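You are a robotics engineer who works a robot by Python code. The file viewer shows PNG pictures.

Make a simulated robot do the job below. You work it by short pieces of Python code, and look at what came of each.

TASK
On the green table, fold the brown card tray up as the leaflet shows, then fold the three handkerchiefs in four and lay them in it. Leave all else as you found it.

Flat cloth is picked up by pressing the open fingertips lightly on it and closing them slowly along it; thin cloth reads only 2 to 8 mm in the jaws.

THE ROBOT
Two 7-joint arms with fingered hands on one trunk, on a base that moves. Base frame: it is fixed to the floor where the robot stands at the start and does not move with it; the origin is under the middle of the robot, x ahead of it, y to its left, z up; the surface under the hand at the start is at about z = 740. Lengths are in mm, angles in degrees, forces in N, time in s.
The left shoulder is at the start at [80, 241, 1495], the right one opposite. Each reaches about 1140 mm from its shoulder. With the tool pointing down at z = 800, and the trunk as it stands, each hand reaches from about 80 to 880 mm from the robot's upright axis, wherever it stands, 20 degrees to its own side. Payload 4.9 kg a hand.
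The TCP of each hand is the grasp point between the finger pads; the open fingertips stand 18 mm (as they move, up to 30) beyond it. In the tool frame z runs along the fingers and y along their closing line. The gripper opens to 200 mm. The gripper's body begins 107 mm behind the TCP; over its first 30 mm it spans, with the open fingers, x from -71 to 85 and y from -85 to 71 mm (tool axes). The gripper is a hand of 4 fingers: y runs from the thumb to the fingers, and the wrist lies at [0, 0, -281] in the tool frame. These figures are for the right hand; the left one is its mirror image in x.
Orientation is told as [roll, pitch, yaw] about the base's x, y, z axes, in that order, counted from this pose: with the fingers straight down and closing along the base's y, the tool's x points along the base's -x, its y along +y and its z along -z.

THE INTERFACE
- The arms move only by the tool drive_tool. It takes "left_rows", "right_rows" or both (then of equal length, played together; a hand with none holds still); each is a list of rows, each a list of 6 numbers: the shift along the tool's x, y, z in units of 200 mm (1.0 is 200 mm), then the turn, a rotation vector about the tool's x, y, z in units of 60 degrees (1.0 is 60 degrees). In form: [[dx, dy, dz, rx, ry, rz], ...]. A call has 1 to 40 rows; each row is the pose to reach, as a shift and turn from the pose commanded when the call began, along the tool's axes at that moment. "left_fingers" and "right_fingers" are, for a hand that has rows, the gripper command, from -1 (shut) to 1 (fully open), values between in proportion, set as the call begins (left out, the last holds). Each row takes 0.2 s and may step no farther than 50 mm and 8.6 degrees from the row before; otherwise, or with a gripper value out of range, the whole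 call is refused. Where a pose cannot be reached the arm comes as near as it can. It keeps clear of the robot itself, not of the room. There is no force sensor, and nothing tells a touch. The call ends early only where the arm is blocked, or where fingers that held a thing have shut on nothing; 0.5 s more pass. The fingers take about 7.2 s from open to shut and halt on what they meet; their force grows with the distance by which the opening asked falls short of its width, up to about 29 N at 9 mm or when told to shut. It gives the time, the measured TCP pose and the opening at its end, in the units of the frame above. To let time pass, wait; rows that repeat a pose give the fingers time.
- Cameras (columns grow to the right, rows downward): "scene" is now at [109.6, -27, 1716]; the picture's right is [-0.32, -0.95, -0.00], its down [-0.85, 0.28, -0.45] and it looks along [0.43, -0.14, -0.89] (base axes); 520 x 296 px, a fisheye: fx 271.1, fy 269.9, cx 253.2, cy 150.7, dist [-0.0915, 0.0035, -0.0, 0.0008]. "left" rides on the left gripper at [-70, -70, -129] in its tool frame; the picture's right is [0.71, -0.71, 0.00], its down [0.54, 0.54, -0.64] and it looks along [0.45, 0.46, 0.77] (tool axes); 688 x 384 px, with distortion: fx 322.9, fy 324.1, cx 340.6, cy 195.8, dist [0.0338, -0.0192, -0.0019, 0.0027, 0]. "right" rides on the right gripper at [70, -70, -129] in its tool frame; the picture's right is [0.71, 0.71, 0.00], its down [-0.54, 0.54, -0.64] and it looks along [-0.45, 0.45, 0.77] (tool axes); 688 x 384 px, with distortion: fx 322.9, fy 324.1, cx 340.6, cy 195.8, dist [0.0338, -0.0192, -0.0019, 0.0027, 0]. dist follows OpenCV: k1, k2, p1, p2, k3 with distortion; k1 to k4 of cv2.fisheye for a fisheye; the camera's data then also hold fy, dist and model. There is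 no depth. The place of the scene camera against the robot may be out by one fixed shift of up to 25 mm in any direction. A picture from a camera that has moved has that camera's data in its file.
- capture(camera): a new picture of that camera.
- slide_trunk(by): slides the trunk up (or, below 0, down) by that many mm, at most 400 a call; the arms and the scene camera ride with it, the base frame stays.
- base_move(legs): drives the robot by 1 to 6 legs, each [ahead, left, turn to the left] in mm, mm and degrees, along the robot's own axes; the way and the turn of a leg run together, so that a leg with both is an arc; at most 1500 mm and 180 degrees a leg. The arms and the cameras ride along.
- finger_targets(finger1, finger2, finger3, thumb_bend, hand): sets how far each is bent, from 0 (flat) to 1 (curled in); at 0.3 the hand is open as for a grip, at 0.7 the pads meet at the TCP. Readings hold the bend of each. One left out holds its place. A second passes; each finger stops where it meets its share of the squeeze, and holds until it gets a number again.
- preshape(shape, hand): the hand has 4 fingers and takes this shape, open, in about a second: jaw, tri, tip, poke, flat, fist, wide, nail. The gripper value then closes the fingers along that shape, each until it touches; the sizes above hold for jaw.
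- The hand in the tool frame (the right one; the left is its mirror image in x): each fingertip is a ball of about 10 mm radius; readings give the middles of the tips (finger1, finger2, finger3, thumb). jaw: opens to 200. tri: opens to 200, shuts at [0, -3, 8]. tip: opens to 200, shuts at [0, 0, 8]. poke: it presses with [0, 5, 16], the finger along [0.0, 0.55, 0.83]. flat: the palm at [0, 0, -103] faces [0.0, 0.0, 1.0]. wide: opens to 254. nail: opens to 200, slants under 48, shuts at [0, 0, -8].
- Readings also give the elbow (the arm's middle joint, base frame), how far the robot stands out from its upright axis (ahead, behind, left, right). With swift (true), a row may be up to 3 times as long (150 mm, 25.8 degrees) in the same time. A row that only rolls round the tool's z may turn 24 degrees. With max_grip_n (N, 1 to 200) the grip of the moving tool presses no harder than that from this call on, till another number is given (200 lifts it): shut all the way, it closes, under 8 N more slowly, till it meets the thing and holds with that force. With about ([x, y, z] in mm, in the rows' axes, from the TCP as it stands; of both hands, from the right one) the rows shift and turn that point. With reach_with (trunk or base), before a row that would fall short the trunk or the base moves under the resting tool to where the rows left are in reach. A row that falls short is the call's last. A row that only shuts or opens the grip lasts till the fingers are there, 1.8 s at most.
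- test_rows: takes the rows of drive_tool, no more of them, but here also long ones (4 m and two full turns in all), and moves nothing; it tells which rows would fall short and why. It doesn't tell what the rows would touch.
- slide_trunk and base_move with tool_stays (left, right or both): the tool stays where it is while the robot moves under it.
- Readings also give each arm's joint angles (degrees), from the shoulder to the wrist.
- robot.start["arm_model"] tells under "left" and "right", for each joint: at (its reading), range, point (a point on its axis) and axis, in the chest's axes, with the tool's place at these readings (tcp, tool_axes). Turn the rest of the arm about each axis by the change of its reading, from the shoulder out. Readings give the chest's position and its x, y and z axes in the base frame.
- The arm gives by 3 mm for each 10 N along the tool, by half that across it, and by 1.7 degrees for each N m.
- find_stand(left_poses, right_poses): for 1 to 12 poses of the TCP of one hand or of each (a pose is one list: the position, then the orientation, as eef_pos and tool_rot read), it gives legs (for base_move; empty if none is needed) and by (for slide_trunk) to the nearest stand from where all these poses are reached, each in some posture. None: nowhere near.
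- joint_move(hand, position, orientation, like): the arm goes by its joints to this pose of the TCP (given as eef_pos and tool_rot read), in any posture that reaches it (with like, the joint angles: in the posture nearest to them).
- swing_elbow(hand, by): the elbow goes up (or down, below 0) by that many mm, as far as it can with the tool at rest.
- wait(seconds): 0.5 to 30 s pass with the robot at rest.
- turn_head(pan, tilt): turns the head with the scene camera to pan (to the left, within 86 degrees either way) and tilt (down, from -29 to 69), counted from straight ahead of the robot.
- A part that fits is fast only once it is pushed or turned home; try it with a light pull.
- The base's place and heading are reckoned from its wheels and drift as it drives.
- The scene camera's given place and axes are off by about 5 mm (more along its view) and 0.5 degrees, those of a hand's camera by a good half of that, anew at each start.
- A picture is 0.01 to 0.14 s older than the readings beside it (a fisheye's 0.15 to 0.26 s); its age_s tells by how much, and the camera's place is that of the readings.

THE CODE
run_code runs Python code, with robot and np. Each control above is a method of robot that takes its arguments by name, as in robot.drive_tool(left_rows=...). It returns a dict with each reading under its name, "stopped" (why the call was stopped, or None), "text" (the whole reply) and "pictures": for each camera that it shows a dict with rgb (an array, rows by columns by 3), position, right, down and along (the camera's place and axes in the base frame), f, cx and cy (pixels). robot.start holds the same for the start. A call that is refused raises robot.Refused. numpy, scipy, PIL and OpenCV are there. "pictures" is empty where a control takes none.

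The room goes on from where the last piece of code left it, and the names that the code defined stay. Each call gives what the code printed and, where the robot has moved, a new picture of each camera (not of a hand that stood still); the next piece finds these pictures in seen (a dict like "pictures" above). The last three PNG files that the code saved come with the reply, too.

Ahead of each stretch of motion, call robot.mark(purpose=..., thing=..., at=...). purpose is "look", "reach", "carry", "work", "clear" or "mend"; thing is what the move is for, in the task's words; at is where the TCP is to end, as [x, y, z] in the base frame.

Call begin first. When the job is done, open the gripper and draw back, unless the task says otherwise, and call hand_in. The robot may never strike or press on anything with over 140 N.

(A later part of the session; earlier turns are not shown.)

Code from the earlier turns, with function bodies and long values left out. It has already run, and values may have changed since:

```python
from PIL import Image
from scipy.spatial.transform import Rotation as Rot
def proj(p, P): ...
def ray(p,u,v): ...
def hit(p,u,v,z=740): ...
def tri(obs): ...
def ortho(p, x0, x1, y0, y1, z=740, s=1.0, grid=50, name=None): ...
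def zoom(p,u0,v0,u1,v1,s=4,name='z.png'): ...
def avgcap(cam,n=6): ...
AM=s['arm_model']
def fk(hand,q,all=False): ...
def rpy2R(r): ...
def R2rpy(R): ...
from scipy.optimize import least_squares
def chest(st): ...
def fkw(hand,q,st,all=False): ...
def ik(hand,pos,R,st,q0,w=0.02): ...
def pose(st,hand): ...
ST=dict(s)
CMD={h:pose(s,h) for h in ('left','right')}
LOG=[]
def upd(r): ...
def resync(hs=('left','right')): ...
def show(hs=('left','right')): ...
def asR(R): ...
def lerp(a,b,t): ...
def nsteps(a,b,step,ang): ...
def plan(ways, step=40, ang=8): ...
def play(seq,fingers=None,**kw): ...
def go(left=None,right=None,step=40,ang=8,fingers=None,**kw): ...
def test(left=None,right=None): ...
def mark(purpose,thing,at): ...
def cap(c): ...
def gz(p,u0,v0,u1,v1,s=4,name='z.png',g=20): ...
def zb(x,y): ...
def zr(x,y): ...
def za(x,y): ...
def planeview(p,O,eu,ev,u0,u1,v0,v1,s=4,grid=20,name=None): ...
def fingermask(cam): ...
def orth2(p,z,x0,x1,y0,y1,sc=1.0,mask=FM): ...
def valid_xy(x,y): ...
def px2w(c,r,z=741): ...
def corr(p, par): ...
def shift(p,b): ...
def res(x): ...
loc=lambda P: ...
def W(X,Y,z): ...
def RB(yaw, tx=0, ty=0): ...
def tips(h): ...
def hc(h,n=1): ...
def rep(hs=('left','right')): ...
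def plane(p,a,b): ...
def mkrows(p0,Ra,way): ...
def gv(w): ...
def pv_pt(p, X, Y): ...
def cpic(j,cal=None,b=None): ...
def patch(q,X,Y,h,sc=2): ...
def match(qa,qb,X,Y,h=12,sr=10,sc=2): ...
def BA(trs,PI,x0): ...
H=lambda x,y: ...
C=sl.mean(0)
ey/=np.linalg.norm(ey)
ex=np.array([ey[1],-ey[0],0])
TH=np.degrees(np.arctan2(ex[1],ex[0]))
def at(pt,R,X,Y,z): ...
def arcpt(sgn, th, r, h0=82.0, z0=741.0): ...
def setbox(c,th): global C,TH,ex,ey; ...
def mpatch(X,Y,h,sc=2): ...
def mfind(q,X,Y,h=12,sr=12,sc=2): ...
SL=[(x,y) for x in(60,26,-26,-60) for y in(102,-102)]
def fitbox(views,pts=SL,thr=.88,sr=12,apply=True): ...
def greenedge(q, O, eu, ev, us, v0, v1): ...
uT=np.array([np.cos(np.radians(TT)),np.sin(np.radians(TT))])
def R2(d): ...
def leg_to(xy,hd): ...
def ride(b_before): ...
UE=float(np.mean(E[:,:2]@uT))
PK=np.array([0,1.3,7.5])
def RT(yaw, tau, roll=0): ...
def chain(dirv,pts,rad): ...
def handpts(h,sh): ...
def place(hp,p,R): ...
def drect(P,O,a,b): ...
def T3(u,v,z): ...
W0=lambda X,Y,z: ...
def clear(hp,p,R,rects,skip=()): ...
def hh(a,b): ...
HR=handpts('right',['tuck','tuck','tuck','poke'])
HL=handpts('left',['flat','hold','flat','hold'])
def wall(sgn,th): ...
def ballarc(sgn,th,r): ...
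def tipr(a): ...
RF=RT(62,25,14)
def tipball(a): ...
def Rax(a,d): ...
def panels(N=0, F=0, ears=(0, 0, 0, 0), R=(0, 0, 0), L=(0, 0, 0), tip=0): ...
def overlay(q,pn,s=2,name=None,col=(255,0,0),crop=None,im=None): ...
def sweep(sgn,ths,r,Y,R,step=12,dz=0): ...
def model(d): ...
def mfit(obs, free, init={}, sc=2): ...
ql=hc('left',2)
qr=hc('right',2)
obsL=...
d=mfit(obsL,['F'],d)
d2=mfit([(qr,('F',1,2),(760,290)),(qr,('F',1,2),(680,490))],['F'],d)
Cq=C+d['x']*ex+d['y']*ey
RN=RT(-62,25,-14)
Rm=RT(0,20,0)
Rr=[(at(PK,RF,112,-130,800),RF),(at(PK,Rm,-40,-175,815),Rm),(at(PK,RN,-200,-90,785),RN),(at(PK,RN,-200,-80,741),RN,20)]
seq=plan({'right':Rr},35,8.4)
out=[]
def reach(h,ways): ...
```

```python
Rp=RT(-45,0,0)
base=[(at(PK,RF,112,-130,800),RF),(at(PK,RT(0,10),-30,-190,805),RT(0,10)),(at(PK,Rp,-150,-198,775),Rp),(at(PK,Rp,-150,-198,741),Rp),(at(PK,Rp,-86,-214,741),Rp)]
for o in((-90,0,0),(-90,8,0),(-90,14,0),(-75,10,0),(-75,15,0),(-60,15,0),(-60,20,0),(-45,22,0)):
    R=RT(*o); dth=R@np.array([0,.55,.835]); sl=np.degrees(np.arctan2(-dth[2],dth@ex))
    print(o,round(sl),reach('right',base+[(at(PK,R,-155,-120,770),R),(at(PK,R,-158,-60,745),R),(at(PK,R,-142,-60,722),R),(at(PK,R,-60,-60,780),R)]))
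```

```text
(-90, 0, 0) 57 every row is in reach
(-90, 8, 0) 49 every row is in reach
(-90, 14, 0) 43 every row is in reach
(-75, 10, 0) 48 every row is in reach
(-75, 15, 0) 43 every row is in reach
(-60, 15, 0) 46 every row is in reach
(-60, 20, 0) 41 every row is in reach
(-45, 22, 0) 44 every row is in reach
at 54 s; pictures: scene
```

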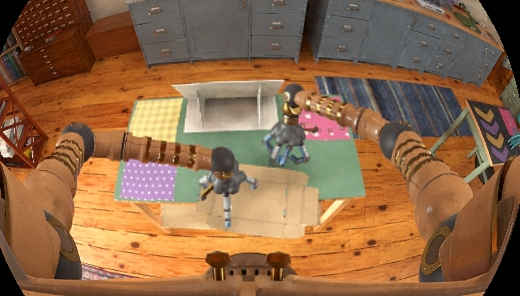

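```python
Rr=[(at(PK,RF,112,-130,800),RF),(at(PK,RT(0,10),-30,-190,805),RT(0,10)),(at(PK,Rp,-155,-196,775),Rp),(at(PK,Rp,-155,-196,741.5),Rp,17),(at(PK,Rp,-116,-206,741.5),Rp,10),(at(PK,Rp,-84,-213,741.5),Rp,10)]
L=[(None,None)]*3+[(CMD['left'][0]+[0,0,2.5],None)]+[(None,None)]*2
mark('mend','brown card tray',Rr[-1][0])
go(left=L,right=Rr,step=35,ang=8.4); rep()
ql=hc('left',2); qr=hc('right',2)
fitbox([ql,qr],SL+[(-84,106),(-82,-167),(-121,-183),(-75,-229)],sr=15); print('inside',C[:2]@uT-UE,TH)
overlay(qr,model(dict(F=32)),2,'z2.png'); overlay(ql,model(dict(F=32)),2,'z3.png');
```

```text
left tcp [ 26.5 117.7 762.2] cmd [ 26.6 118.  760.4] rot [0.2, 8.0, -164.5] w 166.0 bend [0.0, 0.37, 0.0, 0.37] 
   tool tips [[-153.0, 0.1, -20.0], [-1.4, 92.0, 9.1], [140.4, 0.1, -10.4], [0.0, -92.4, 9.3]] 
   box tips [[-127.7, 116.5, 760.7], [27.1, 25.7, 753.3], [164.1, 118.6, 792.0], [27.2, 210.1, 752.7]] 
   q [38.4, 58.4, -129.1, 102.3, 37.6, -65.3, 1.1] elb [394.0, 381.0, 1238.0]
right tcp [ -86.3 -214.5  750. ] cmd [ -84.9 -213.9  749. ] rot [0.0, 0.3, -29.9] w 0.0 bend [0.75, 0.75, 0.75, 0.8] 
   tool tips [[33.7, -0.3, -38.0], [-0.1, 33.5, -38.6], [-33.9, -0.3, -38.3], [-0.1, 0.1, 8.2]] 
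   box tips [[-110.2, -191.0, 788.2], [-62.4, -191.0, 788.6], [-62.3, -238.8, 788.1], [-86.1, -214.5, 741.8]] 
   q [83.9, 49.2, -136.7, 111.3, 32.8, -73.9, 7.7] elb [385.0, -647.0, 1179.0]
5 pts; shift [0.1 0.5] turn -0.67 res 0.9
inside 35.949922861674565 14.407097177683559
at 59 s; pictures: scene, right, z2.png, z3.png
```

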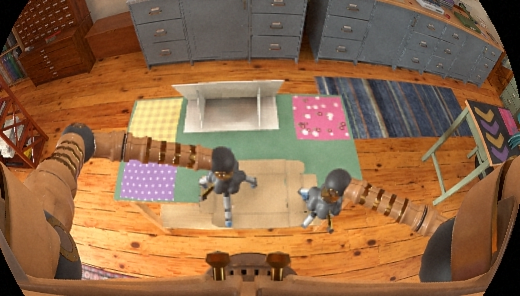

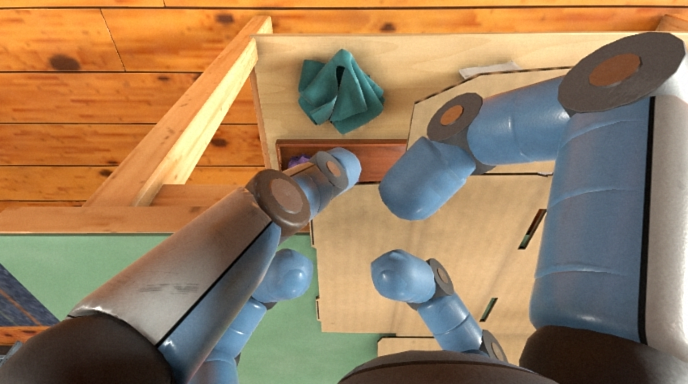

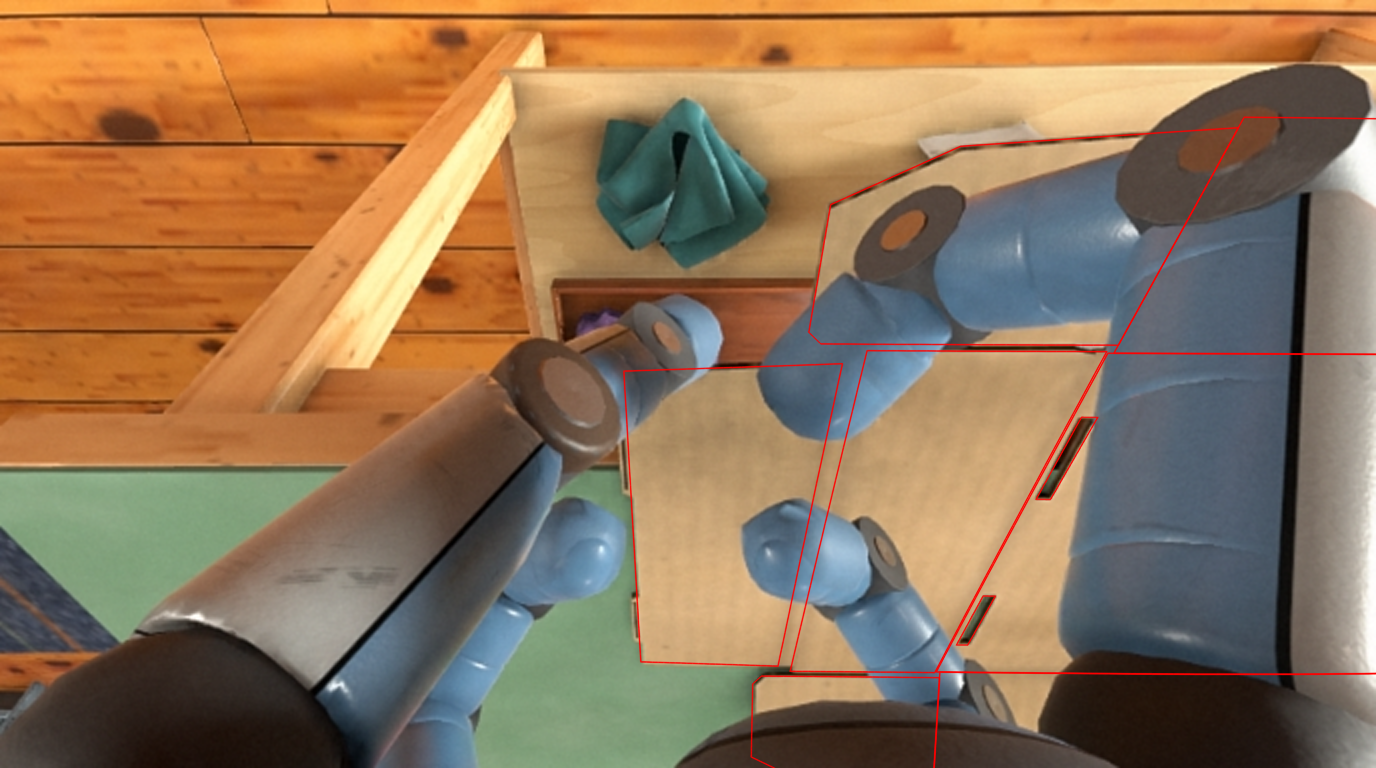

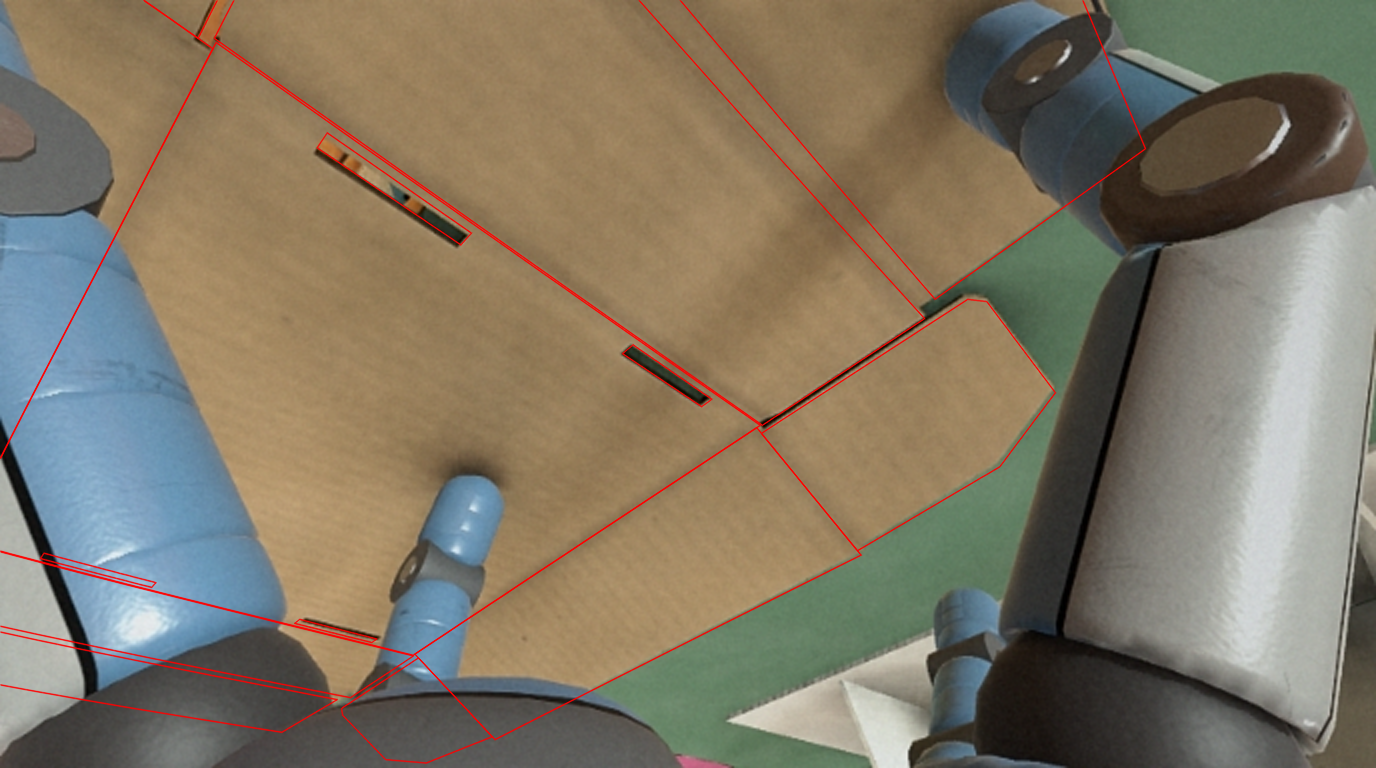

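```python
RN=RT(-75,15,-5); Rl=RB(-180,2,-3); LM=np.array([0,0,9.5])
def sweep2(sgn,trs,Y,R,step=12): return [(at(PK,R,ballarc(sgn,t,r)[0],Y,ballarc(sgn,t,r)[1]),R,step) for t,r in trs]
def edgearc(sgn,t,s_,sl):
    X,z=sgn*(82+57*np.cos(np.radians(t))),741+57*np.sin(np.radians(t)); a=np.radians(sl)
    return X+sgn*(10.5*np.sin(a)-s_*np.cos(a)), z-10.5*np.cos(a)-s_*np.sin(a)
YP=-58
X0,z0=edgearc(-1,0,13,43)
Rr=[(at(PK,Rp,-100,-212,768),Rp),(at(PK,RN,-165,-110,762),RN),(at(PK,RN,-162,YP,738),RN),(at(PK,RN,X0-1,YP,z0-4),RN,20)]
L=[(at(LM,RB(-180,0,-8),27,118,758),RB(-180,0,-8)),(at(LM,RB(-180,0,-3),3,108,758),RB(-180,0,-3)),(at(LM,RB(-180,0,-3),3,108,750),RB(-180,0,-3),5),(at(LM,Rl,3,108,742),Rl,4)]
print(min(clear(HR,at(PK,RN,edgearc(-1,t,13,43)[0],YP,edgearc(-1,t,13,43)[1]),RN,[wall(-1,t)],['th']) for t in range(0,45,5)),min(clear(HR,p,R,[wall(-1,t)],['th']) for t,(p,R,_) in zip((60,80,100,120,140),sweep2(-1,[(60,42),(80,39),(100,36),(120,33),(140,31)],YP,RN))),
  hh(place(HR,*sweep2(-1,[(145,31)],YP,RN)[0][:2]),place(HL,W(3,108,762),RB(-180,0,-3))))
mark('reach','brown card tray, near long wall',Rr[-1][0])
go(left=L,right=Rr,step=35,ang=8.4); rep()
qr=hc('right',2); overlay(qr,model(dict(F=32)),2,'z2.png');
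```

```text
(np.float64(9.6), np.str_('f3')) (np.float64(7.5), np.str_('f3')) (np.float64(36.0), np.str_('f2'), np.str_('f2'))
OFF left 19.7 time: 60.4
left_eef_pos: [567.1, 46.6, 766.5]
left_tool_rot: [0.1, 5.5, -165.7]
left_width: 165.4
left_shape: fingers
left_bend: [0.0, 0.37, 0.0, 0.37]
left_fingertips: [[-153.0, 0.1, -20.0], [-2.6, 90.8, 8.4], [140.4, 0.1, -10.4], [-0.3, -91.3, 9.1]]
left_joint angles: [37.6, 59.1, -128.8, 103.0, 4
OFF right 121.1 time: 60.4
left_eef_pos: [567.1, 46.6, 766.5]
left_tool_rot: [0.1, 5.5, -165.7]
left_width: 165.4
left_shape: fingers
left_bend: [0.0, 0.37, 0.0, 0.37]
left_fingertips: [[-153.0, 0.1, -20.0], [-2.6, 90.8, 8.4], [140.4, 0.1, -10.4], [-0.3, -91.3, 9.1]]
left_joint angles: [37.6, 59.1, -128.8, 103.0, 4
left tcp [ 14.3 112.5 766.5] cmd [  2.5 107.7 751.5] rot [0.1, 5.5, -165.7] w 165.4 bend [0.0, 0.37, 0.0, 0.37] 
   tool tips [[-153.0, 0.1, -20.0], [-2.6, 90.8, 8.4], [140.4, 0.1, -10.4], [-0.3, -91.3, 9.1]] 
   box tips [[-139.9, 112.7, 771.7], [12.3, 21.7, 758.0], [153.1, 112.2, 790.3], [15.1, 203.8, 757.3]] 
   q [37.6, 59.1, -128.8, 103.0, 40.8, -65.6, -0.3] elb [400.0, 380.0, 1242.0]
right tcp [-130.3 -170.   773.7] cmd [-140.8  -58.6  727.4] rot [6.1, -2.6, -41.3] w 0.0 bend [0.75, 0.75, 0.75, 0.8] 
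   tool tips [[33.7, -0.3, -38.0], [-0.1, 33.5, -38.6], [-33.9, -0.3, -38.3], [-0.1, 0.1, 8.2]] 
   box tips [[-153.9, -143.2, 809.9], [-107.2, -152.1, 815.6], [-115.8, -199.0, 813.2], [-129.3, -169.8, 765.6]] 
   q [83.7, 52.1, -147.0, 121.3, 20.3, -72.0, 33.8] elb [384.0, -661.0, 1192.0]
at 60 s; pictures: scene, right, left, z2.png
```

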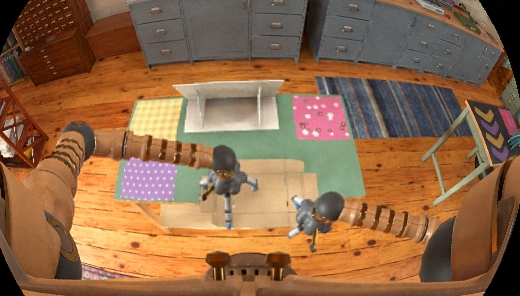

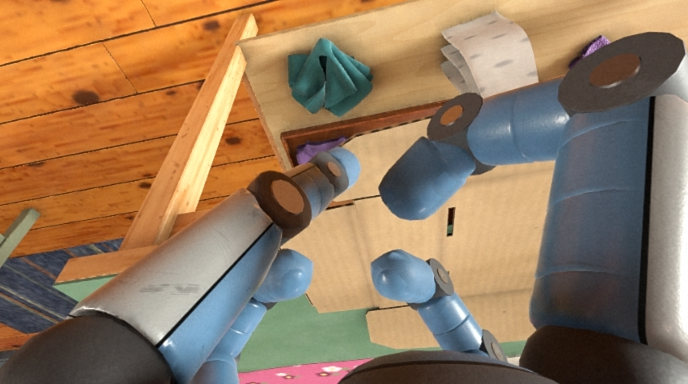

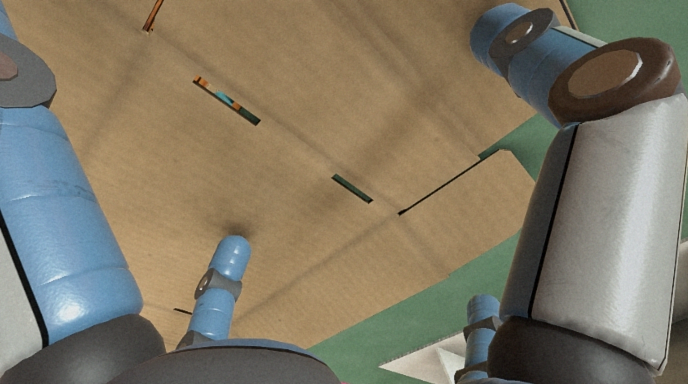

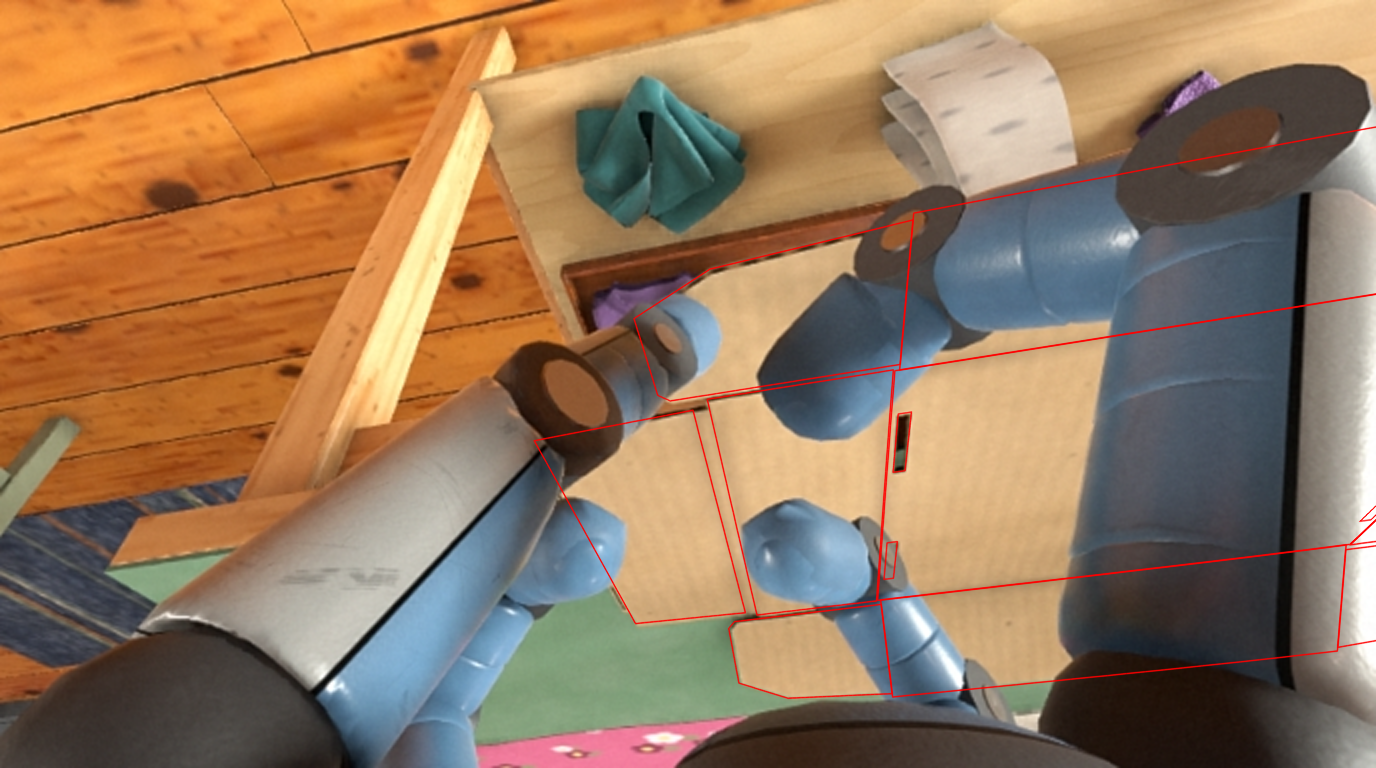

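```python
print(LOG[-1][-700:]); resync()
def sweepik(h,p,R):
    q=np.array(ST[h+'_joint angles'],float); out=[]
    for q3 in(-145,-130,-115,-100,-85,-70,-55,-40):
        lo,hi=np.array(AM[h]['range']).T
        def f(x):
            pp,A=fkw(h,x,ST); return np.r_[pp-p,Rot.from_matrix(A@R.T).as_rotvec()*300,(x[2]-q3)*3]
        so=least_squares(f,np.clip(q,lo+1,hi-1),bounds=(lo,hi)); q=so.x; out.append((q.round().tolist(),round(np.linalg.norm(so.fun[:6])),fkw(h,q,ST,True)[2][3].round().tolist()))
    for o in out: print('  ',o)
sweepik('right',*pose(ST,'right')); print()
sweepik('right',at(PK,RN,-162,YP,738),RN)
```

```text
0.3, -38.3], [-0.1, 0.1, 8.2]]
right_joint angles: [83.7, 52.1, -147.0, 121.3, 20.3, -72.0, 33.8]
right_elbow: [384.0, -661.0, 1192.0]
right hand out of reach, approached as far as the arm can: row 3 (row 3: joint 3 at its end (1 is at the shoulder); short by 9.0 mm and 2.0 degrees)
left joints allow a turn about the tool's z of: [200.0, -230.0]
right joints allow a turn about the tool's z of: [140.0, -210.0]
trunk travel left (down, up): [-512.0, 328.0]
robot x, y, heading: [119.1, -136.3, 13.4]
stands out: [630.0, 300.0, 520.0, 650.0]
chest position: [124.6, -139.8, 1493.7]
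chest axes: [[0.9731, 0.2305, -0.0038], [-0.2305, 0.9731, 0.0008], [0.0039, 0.0001, 1.0]]
head pan, tilt: [0.0, 59.9]
   ([83.0, 52.0, -146.0, 121.0, 22.0, -72.0, 33.0], 2, [385.0, -658.0, 1191.0])
   ([83.0, 50.0, -142.0, 119.0, 26.0, -75.0, 28.0], 22, [384.0, -647.0, 1180.0])
   ([83.0, 47.0, -138.0, 117.0, 30.0, -79.0, 24.0], 43, [382.0, -634.0, 1167.0])
   ([83.0, 43.0, -133.0, 115.0, 32.0, -84.0, 19.0], 66, [378.0, -615.0, 1150.0])
   ([83.0, 38.0, -126.0, 112.0, 34.0, -91.0, 12.0], 93, [370.0, -585.0, 1127.0])
   ([83.0, -46.0, -44.0, 117.0, -30.0, -82.0, -80.0], 50, [176.0, -63.0, 1161.0])
   ([83.0, -49.0, -39.0, 119.0, -26.0, -78.0, -85.0], 29, [169.0, -49.0, 1176.0])
   ([83.0, -51.0, -35.0, 120.0, -22.0, -74.0, -89.0], 9, [163.0, -39.0, 1187.0])

   ([48.0, 50.0, -147.0, 116.0, 13.0, -76.0, 85.0], 24, [528.0, -517.0, 1180.0])
   ([48.0, 49.0, -146.0, 116.0, 14.0, -77.0, 84.0], 29, [527.0, -515.0, 1178.0])
   ([48.0, 47.0, -142.0, 114.0, 18.0, -80.0, 79.0], 50, [519.0, -507.0, 1167.0])
   ([48.0, 44.0, -137.0, 112.0, 21.0, -83.0, 74.0], 72, [507.0, -496.0, 1153.0])
   ([48.0, 40.0, -131.0, 109.0, 23.0, -88.0, 68.0], 98, [488.0, -480.0, 1134.0])
   ([48.0, -46.0, -40.0, 114.0, -30.0, -66.0, -29.0], 57, [17.0, -163.0, 1162.0])
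   ([48.0, -49.0, -35.0, 115.0, -25.0, -62.0, -35.0], 36, [5.0, -158.0, 1174.0])
   ([48.0, -51.0, -31.0, 116.0, -20.0, -59.0, -40.0], 15, [-4.0, -155.0, 1183.0])
at 60 s; pictures: none, as the robot has not moved
```

```python
def play(seq,fingers=None,check=True,**kw):
    n=len(next(iter(seq.values()))); r=None
    for i in range(0,n,40):
        a={h+'_rows':mkrows(*CMD[h],seq[h][i:i+40]) for h in seq}
        if check:
            t=robot.test_rows(**a)['text']
            if not t.startswith('every row'): raise RuntimeError(t)
        for h in seq:
            if fingers and h in fingers and i==0: a[h+'_fingers']=float(fingers[h])
        r=upd(robot.drive_tool(**a,**kw)); LOG.append(r['text'])
        if r['stopped'] or 'out of reach' in r['text']:
            resync(seq.keys()); raise RuntimeError(r['text'])
        for h in seq: CMD[h]=seq[h][min(i+40,n)-1]
    return r
def tryseq(left=None,right=None,step=40,ang=8.4):
    seq=plan({h:w for h,w in (('left',left),('right',right)) if w},step,ang)
    return robot.test_rows(**{h+'_rows':mkrows(*CMD[h],seq[h][:40]) for h in seq})['text'].split('\n')[0][:250]
for o in((-90,12,0),(-90,10,0),(-90,7,0),(-90,4,0)):
    RN=RT(*o); sl=57-o[1]; X0,z0=edgearc(-1,0,13,sl)
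    Rr=[(at(PK,RT(-60,3),-125,-110,768),RT(-60,3)),(at(PK,RN,-140,YP,762),RN),(at(PK,RN,-154,YP,750),RN),(at(PK,RN,-155,YP,738),RN),(at(PK,RN,X0-1,YP,z0-4),RN,20)]
    t=tryseq(right=Rr); print(o,t)
    if t.startswith('every'): break
```

```text
(-90, 12, 0) right hand would fall short: row 7, 8, 9, 10 (row 7: joint 3 at its end (1 is at the shoulder); short by 11.0 mm and 0.0 degrees; another posture of the arm reaches the last pose; with reach_with the robot looks for a place from which the rows are in
(-90, 10, 0) right hand would fall short: row 8 (row 8: joint 3 at its end (1 is at the shoulder); short by 13.0 mm and 0.0 degrees; another posture of the arm reaches the last pose; with reach_with the robot looks for a place from which the rows are in reach)
(-90, 7, 0) every row is in reach
at 60 s; pictures: scene
```

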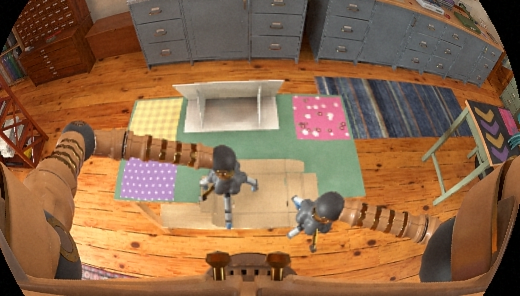

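```python
RN2=RT(-90,12,0); X0,z0=edgearc(-1,0,13,45)
Rr=Rr[:4]+[(at(PK,RN2,X0-1,YP,z0-4),RN2,20)]
if not tryseq(right=Rr).startswith('every'):
    RN2=RT(-90,10,0); X0,z0=edgearc(-1,0,13,47); Rr=Rr[:4]+[(at(PK,RN2,X0-1,YP,z0-4),RN2,20)]; print('10')
L=[(at(LM,RB(-180,0,-3),3,108,757),RB(-180,0,-3)),(at(LM,RB(-180,0,-3),3,108,752),RB(-180,0,-3),5),(at(LM,RB(-180,1,-3),3,108,748),RB(-180,1,-3),5),(at(LM,Rl,3,108,745),Rl,4),(at(LM,Rl,3,108,742),Rl,4)]
mark('reach','brown card tray, near long wall',Rr[-1][0])
go(left=L,right=Rr,step=35,ang=8.4); rep()
qr=hc('right',2); overlay(qr,model(dict(F=32)),2,'z2.png');
```

```text
10
left tcp [  2.9 107.5 761.5] cmd [  2.5 107.7 751.5] rot [0.0, 2.6, -165.3] w 165.4 bend [0.0, 0.38, 0.0, 0.37] 
   tool tips [[-153.0, 0.1, -20.0], [-3.2, 89.7, 7.5], [140.4, 0.1, -10.4], [-0.3, -91.3, 9.1]] 
   box tips [[-150.9, 106.6, 774.5], [0.5, 17.8, 753.9], [142.7, 108.1, 778.3], [2.5, 198.8, 752.4]] 
   q [36.5, 58.5, -128.2, 101.4, 44.4, -65.5, -1.7] elb [403.0, 373.0, 1239.0]
right tcp [-141.8  -57.   727.6] cmd [-141.4  -58.   727.5] rot [9.8, -0.1, -75.5] w 0.0 bend [0.75, 0.75, 0.75, 0.8] 
   tool tips [[33.7, -0.3, -38.0], [-0.1, 33.5, -38.6], [-33.9, -0.3, -38.3], [-0.1, 0.1, 8.2]] 
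   box tips [[-148.6, -23.2, 764.9], [-115.3, -57.0, 771.3], [-148.5, -90.8, 765.3], [-140.3, -57.1, 719.5]] 
   q [64.0, 42.9, -146.7, 112.5, 12.4, -74.8, 85.9] elb [447.0, -558.0, 1144.0]
at 63 s; pictures: scene, right, left, z2.png
```

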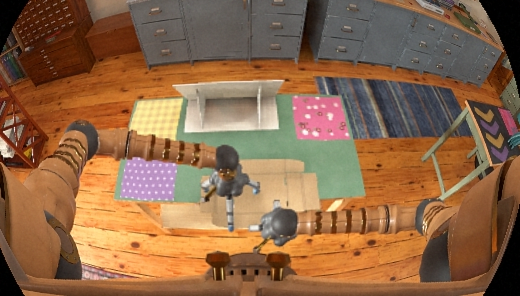

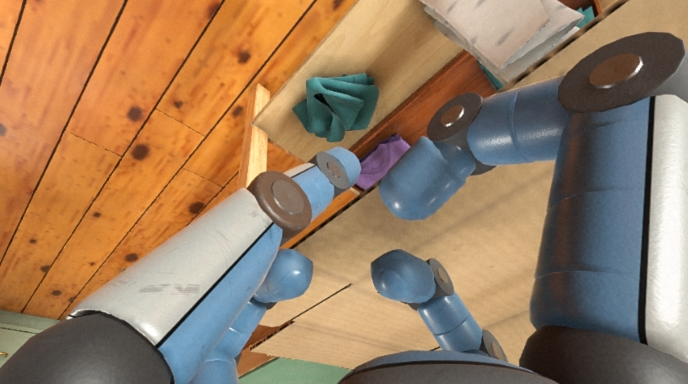

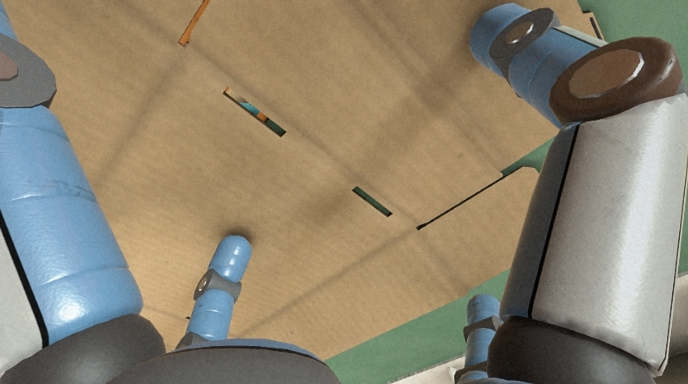

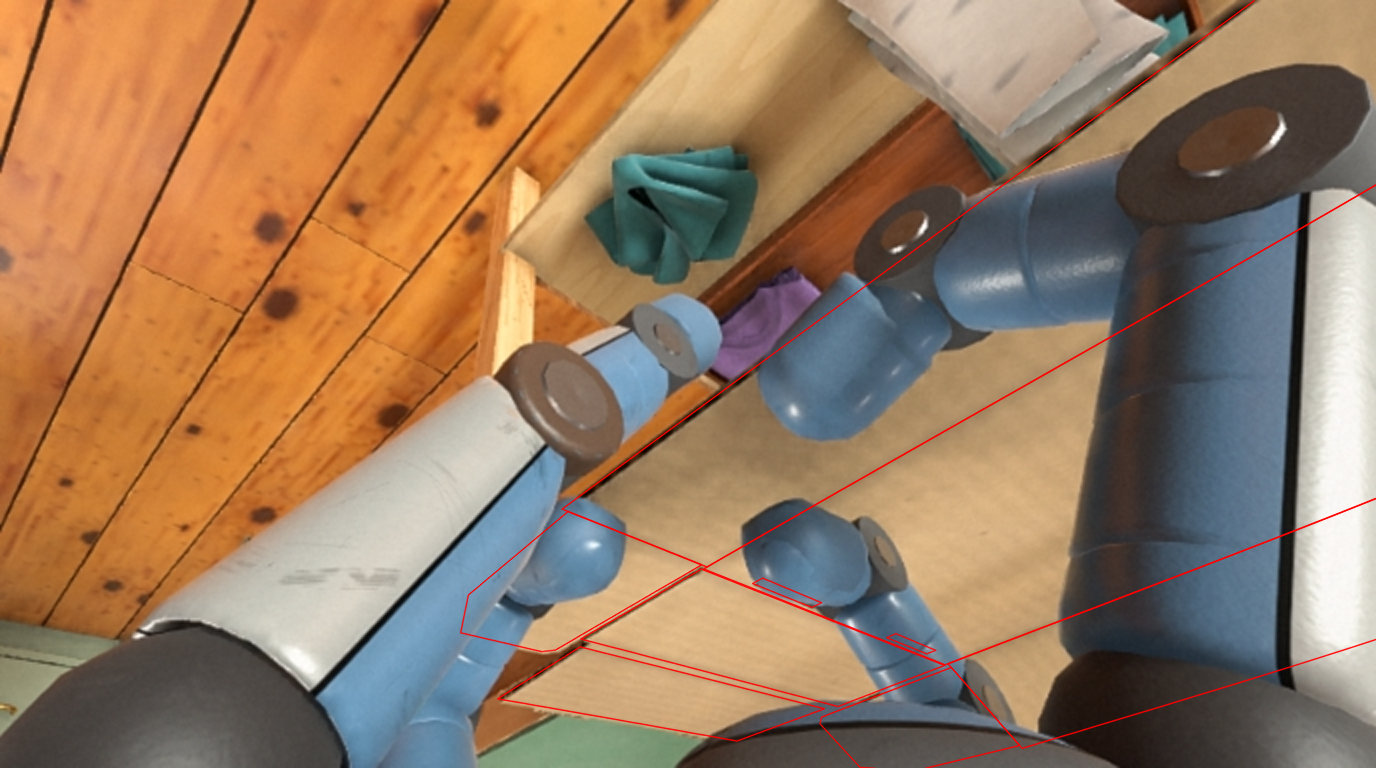

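```python
way=[]
for t,tau in((0,10),(12,12),(24,15),(36,17)):
    R=RT(-90,tau); X,z=edgearc(-1,t,15,57-tau); way.append((at(PK,R,X+1.5,YP,z),R,12))
RN=RT(-90,17)
way+=sweep2(-1,[(50,42),(65,40),(82,38)],YP,RN)
print(tryseq(right=way))
mark('work','brown card tray, near long wall',way[-1][0])
go(right=way); rep()
ql=hc('left',2); qr=hc('right',2)
overlay(qr,model(dict(F=32,N=75)),2,'z2.png'); overlay(ql,model(dict(F=32,N=75)),2,'z3.png');
```

```text
right hand would fall short: row 5, 6 (row 5: joint 3 at its end (1 is at the shoulder); short by 5.0 mm and 1.0 degrees; another posture of the arm reaches the last pose; with reach_with the robot looks for a place from which the rows are in reach)
Traceback (most recent call last):
  File "code49", line 9, in <module>
    go(right=way); rep()
    ~~^^^^^^^^^^^
  File "code7", line 52, in go
    return play(plan(ways,step,ang),fingers,**kw)
  File "code47", line 8, in play
    if not t.startswith('every row'): raise RuntimeError(t)
                                      ^^^^^^^^^^^^^^^^^^^^^
RuntimeError: right hand would fall short: row 5, 6 (row 5: joint 3 at its end (1 is at the shoulder); short by 5.0 mm and 1.0 degrees; another posture of the arm reaches the last pose; with reach_with the robot looks for a place from which the rows are in reach)
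right fingertips at the last pose, as now bent (base frame): [[478.0, -117.0, 821.0], [518.0, -142.0, 832.0], [495.0, -183.0, 821.0], [500.0, -146.0, 777.0]]
at 63 s; pictures: scene
```

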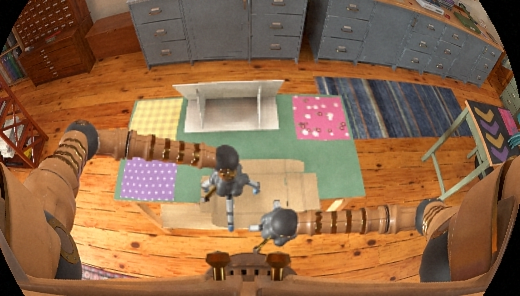

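```python
way=[]
for t,tau in((0,10),(12,10),(24,11),(36,12)):
    R=RT(-90,tau); X,z=edgearc(-1,t,15,57-tau); way.append((at(PK,R,X+1.5,YP,z),R,12))
RN=RT(-90,13)
way+=sweep2(-1,[(50,42),(65,40),(82,38)],YP,RN)
mark('work','brown card tray, near long wall',way[-1][0])
go(right=way); rep()
ql=hc('left',2); qr=hc('right',2)
overlay(qr,model(dict(F=32,N=75)),2,'z2.png'); overlay(ql,model(dict(F=32,N=75)),2,'z3.png');
```

```text
left tcp [  3.4 107.3 761.5] cmd [  2.5 107.7 751.5] rot [0.0, 2.7, -165.0] w 165.2 bend [0.0, 0.38, 0.0, 0.37] 
   tool tips [[-153.0, 0.1, -20.0], [-2.0, 90.5, 7.3], [140.4, 0.1, -10.4], [-0.3, -91.3, 9.1]] 
   box tips [[-150.4, 105.6, 774.3], [2.6, 16.7, 754.1], [143.1, 108.6, 778.5], [2.5, 198.6, 752.4]] 
   q [36.5, 58.4, -128.1, 101.3, 44.3, -65.6, -1.5] elb [403.0, 373.0, 1239.0]
right tcp [-103.3  -58.4  785.5] cmd [-101.1  -58.   785.1] rot [12.6, 0.0, -75.8] w 0.0 bend [0.75, 0.75, 0.75, 0.8] 
   tool tips [[33.7, -0.3, -38.0], [-0.1, 33.5, -38.6], [-33.9, -0.3, -38.3], [-0.1, 0.1, 8.2]] 
   box tips [[-111.8, -24.7, 822.5], [-79.0, -58.6, 830.5], [-112.1, -92.3, 822.8], [-101.4, -58.5, 777.5]] 
   q [63.6, 45.2, -141.5, 118.9, 13.7, -80.1, 84.1] elb [460.1, -566.0, 1157.0]
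at 65 s; pictures: scene, right, z2.png, z3.png
```

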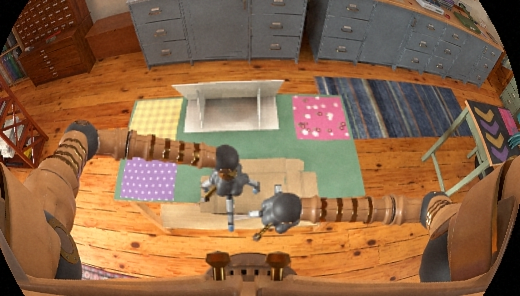

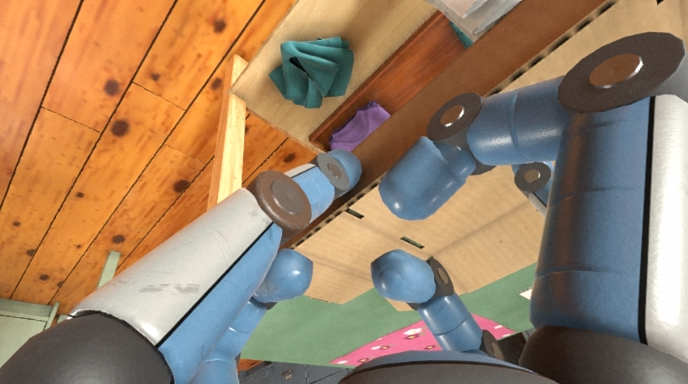

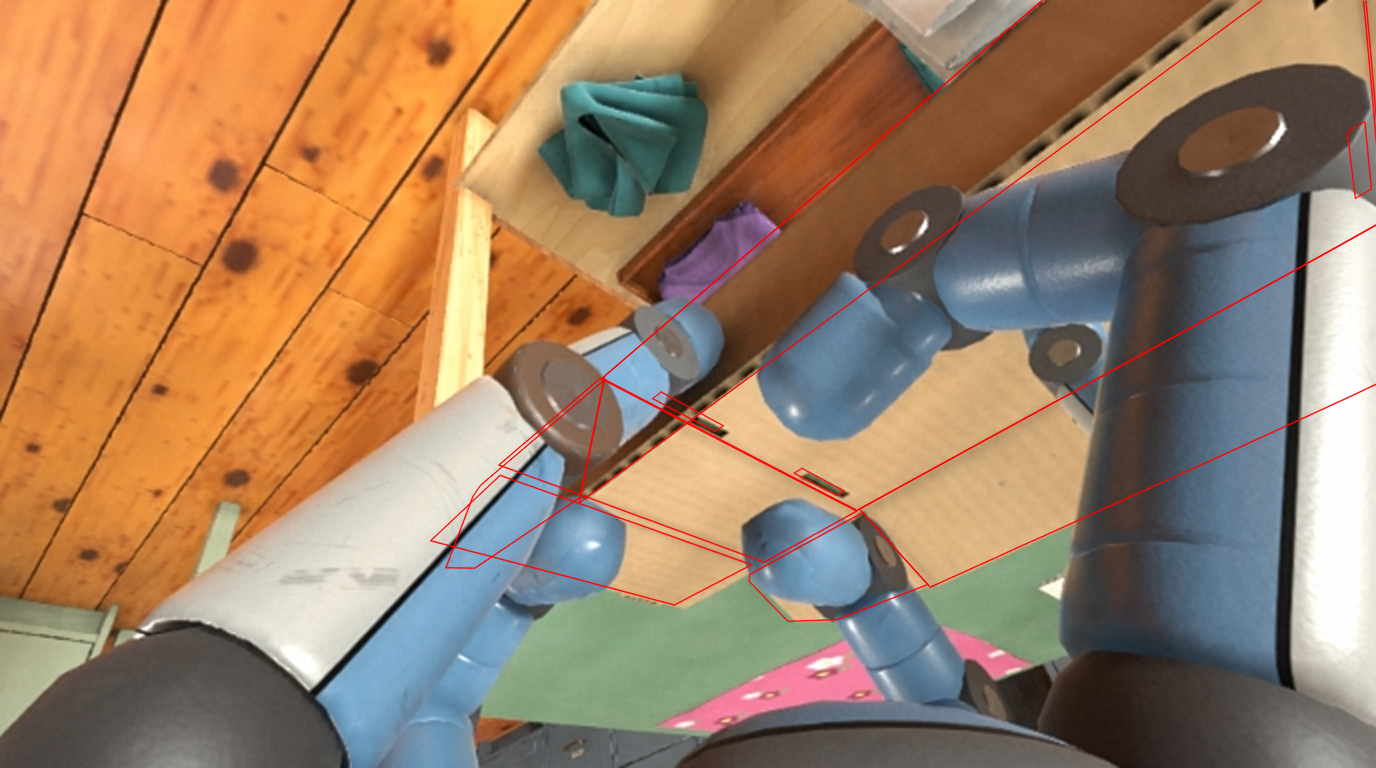

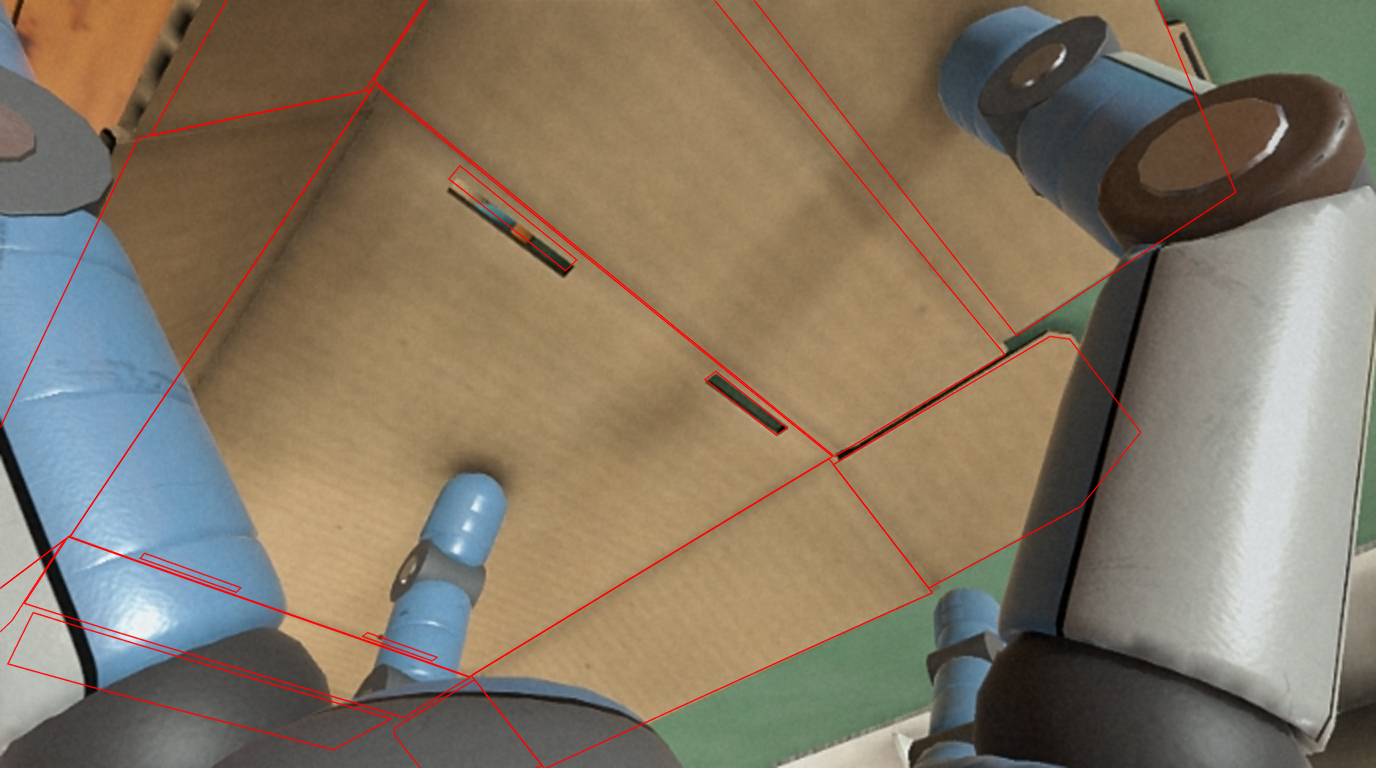

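```python
way=sweep2(-1,[(97,37),(112,35),(127,34),(142,33)],YP,RN,10)
mark('work','brown card tray, near long wall',way[-1][0])
go(right=way); rep()
ql1=hc('left',2); qr1=hc('right',2)
a=overlay(qr1,model(dict(F=32,N=130)),1); b=overlay(ql1,model(dict(F=32,N=130)),1); Image.fromarray(np.hstack([b,a])).save('z1.png')
go(right=sweep2(-1,[(120,36),(98,40),(76,44)],YP,RN,20)); rep(['right'])
ql=hc('left',2); qr=hc('right',2)
overlay(qr,model(dict(F=32,N=90)),2,'z2.png'); overlay(ql,model(dict(F=32,N=90)),2,'z3.png');
```

```text
left tcp [  3.4 107.3 761.5] cmd [  2.5 107.7 751.5] rot [-0.1, 2.7, -165.0] w 165.2 bend [0.0, 0.38, 0.0, 0.37] 
   tool tips [[-153.0, 0.1, -20.0], [-2.0, 90.5, 7.3], [140.4, 0.1, -10.4], [-0.3, -91.3, 9.1]] 
   box tips [[-150.4, 105.5, 774.3], [2.6, 16.8, 754.0], [143.1, 108.6, 778.5], [2.5, 198.6, 752.6]] 
   q [36.5, 58.4, -128.1, 101.3, 44.3, -65.6, -1.5] elb [403.0, 373.0, 1239.0]
right tcp [-67.7 -57.5 779.8] cmd [-65.7 -58.  778. ] rot [12.7, 0.1, -75.8] w 0.0 bend [0.75, 0.75, 0.75, 0.82] 
   tool tips [[33.7, -0.3, -38.0], [-0.1, 33.5, -38.6], [-33.9, -0.3, -38.3], [-0.6, 1.6, 5.4]] 
   box tips [[-76.2, -23.9, 816.9], [-43.5, -57.8, 824.8], [-76.5, -91.5, 817.0], [-64.9, -58.2, 774.9]] 
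   q [61.9, 44.7, -136.8, 115.4, 16.4, -78.5, 80.8] elb [467.0, -557.0, 1155.0]
right tcp [-106.4  -57.7  789.6] cmd [-106.3  -58.   789. ] rot [12.9, 0.1, -75.8] w 0.0 bend [0.75, 0.75, 0.75, 0.82] 
   tool tips [[33.7, -0.3, -38.0], [-0.1, 33.5, -38.6], [-33.9, -0.3, -38.3], [-0.1, 0.1, 7.9]] 
   box tips [[-115.1, -24.0, 826.6], [-82.4, -58.0, 834.7], [-115.4, -91.6, 826.8], [-104.6, -57.8, 781.9]] 
   q [64.0, 45.2, -141.9, 119.8, 13.2, -80.7, 84.5] elb [459.0, -568.0, 1157.0]
at 68 s; pictures: scene, right, z1.png, z2.png, z3.png
```

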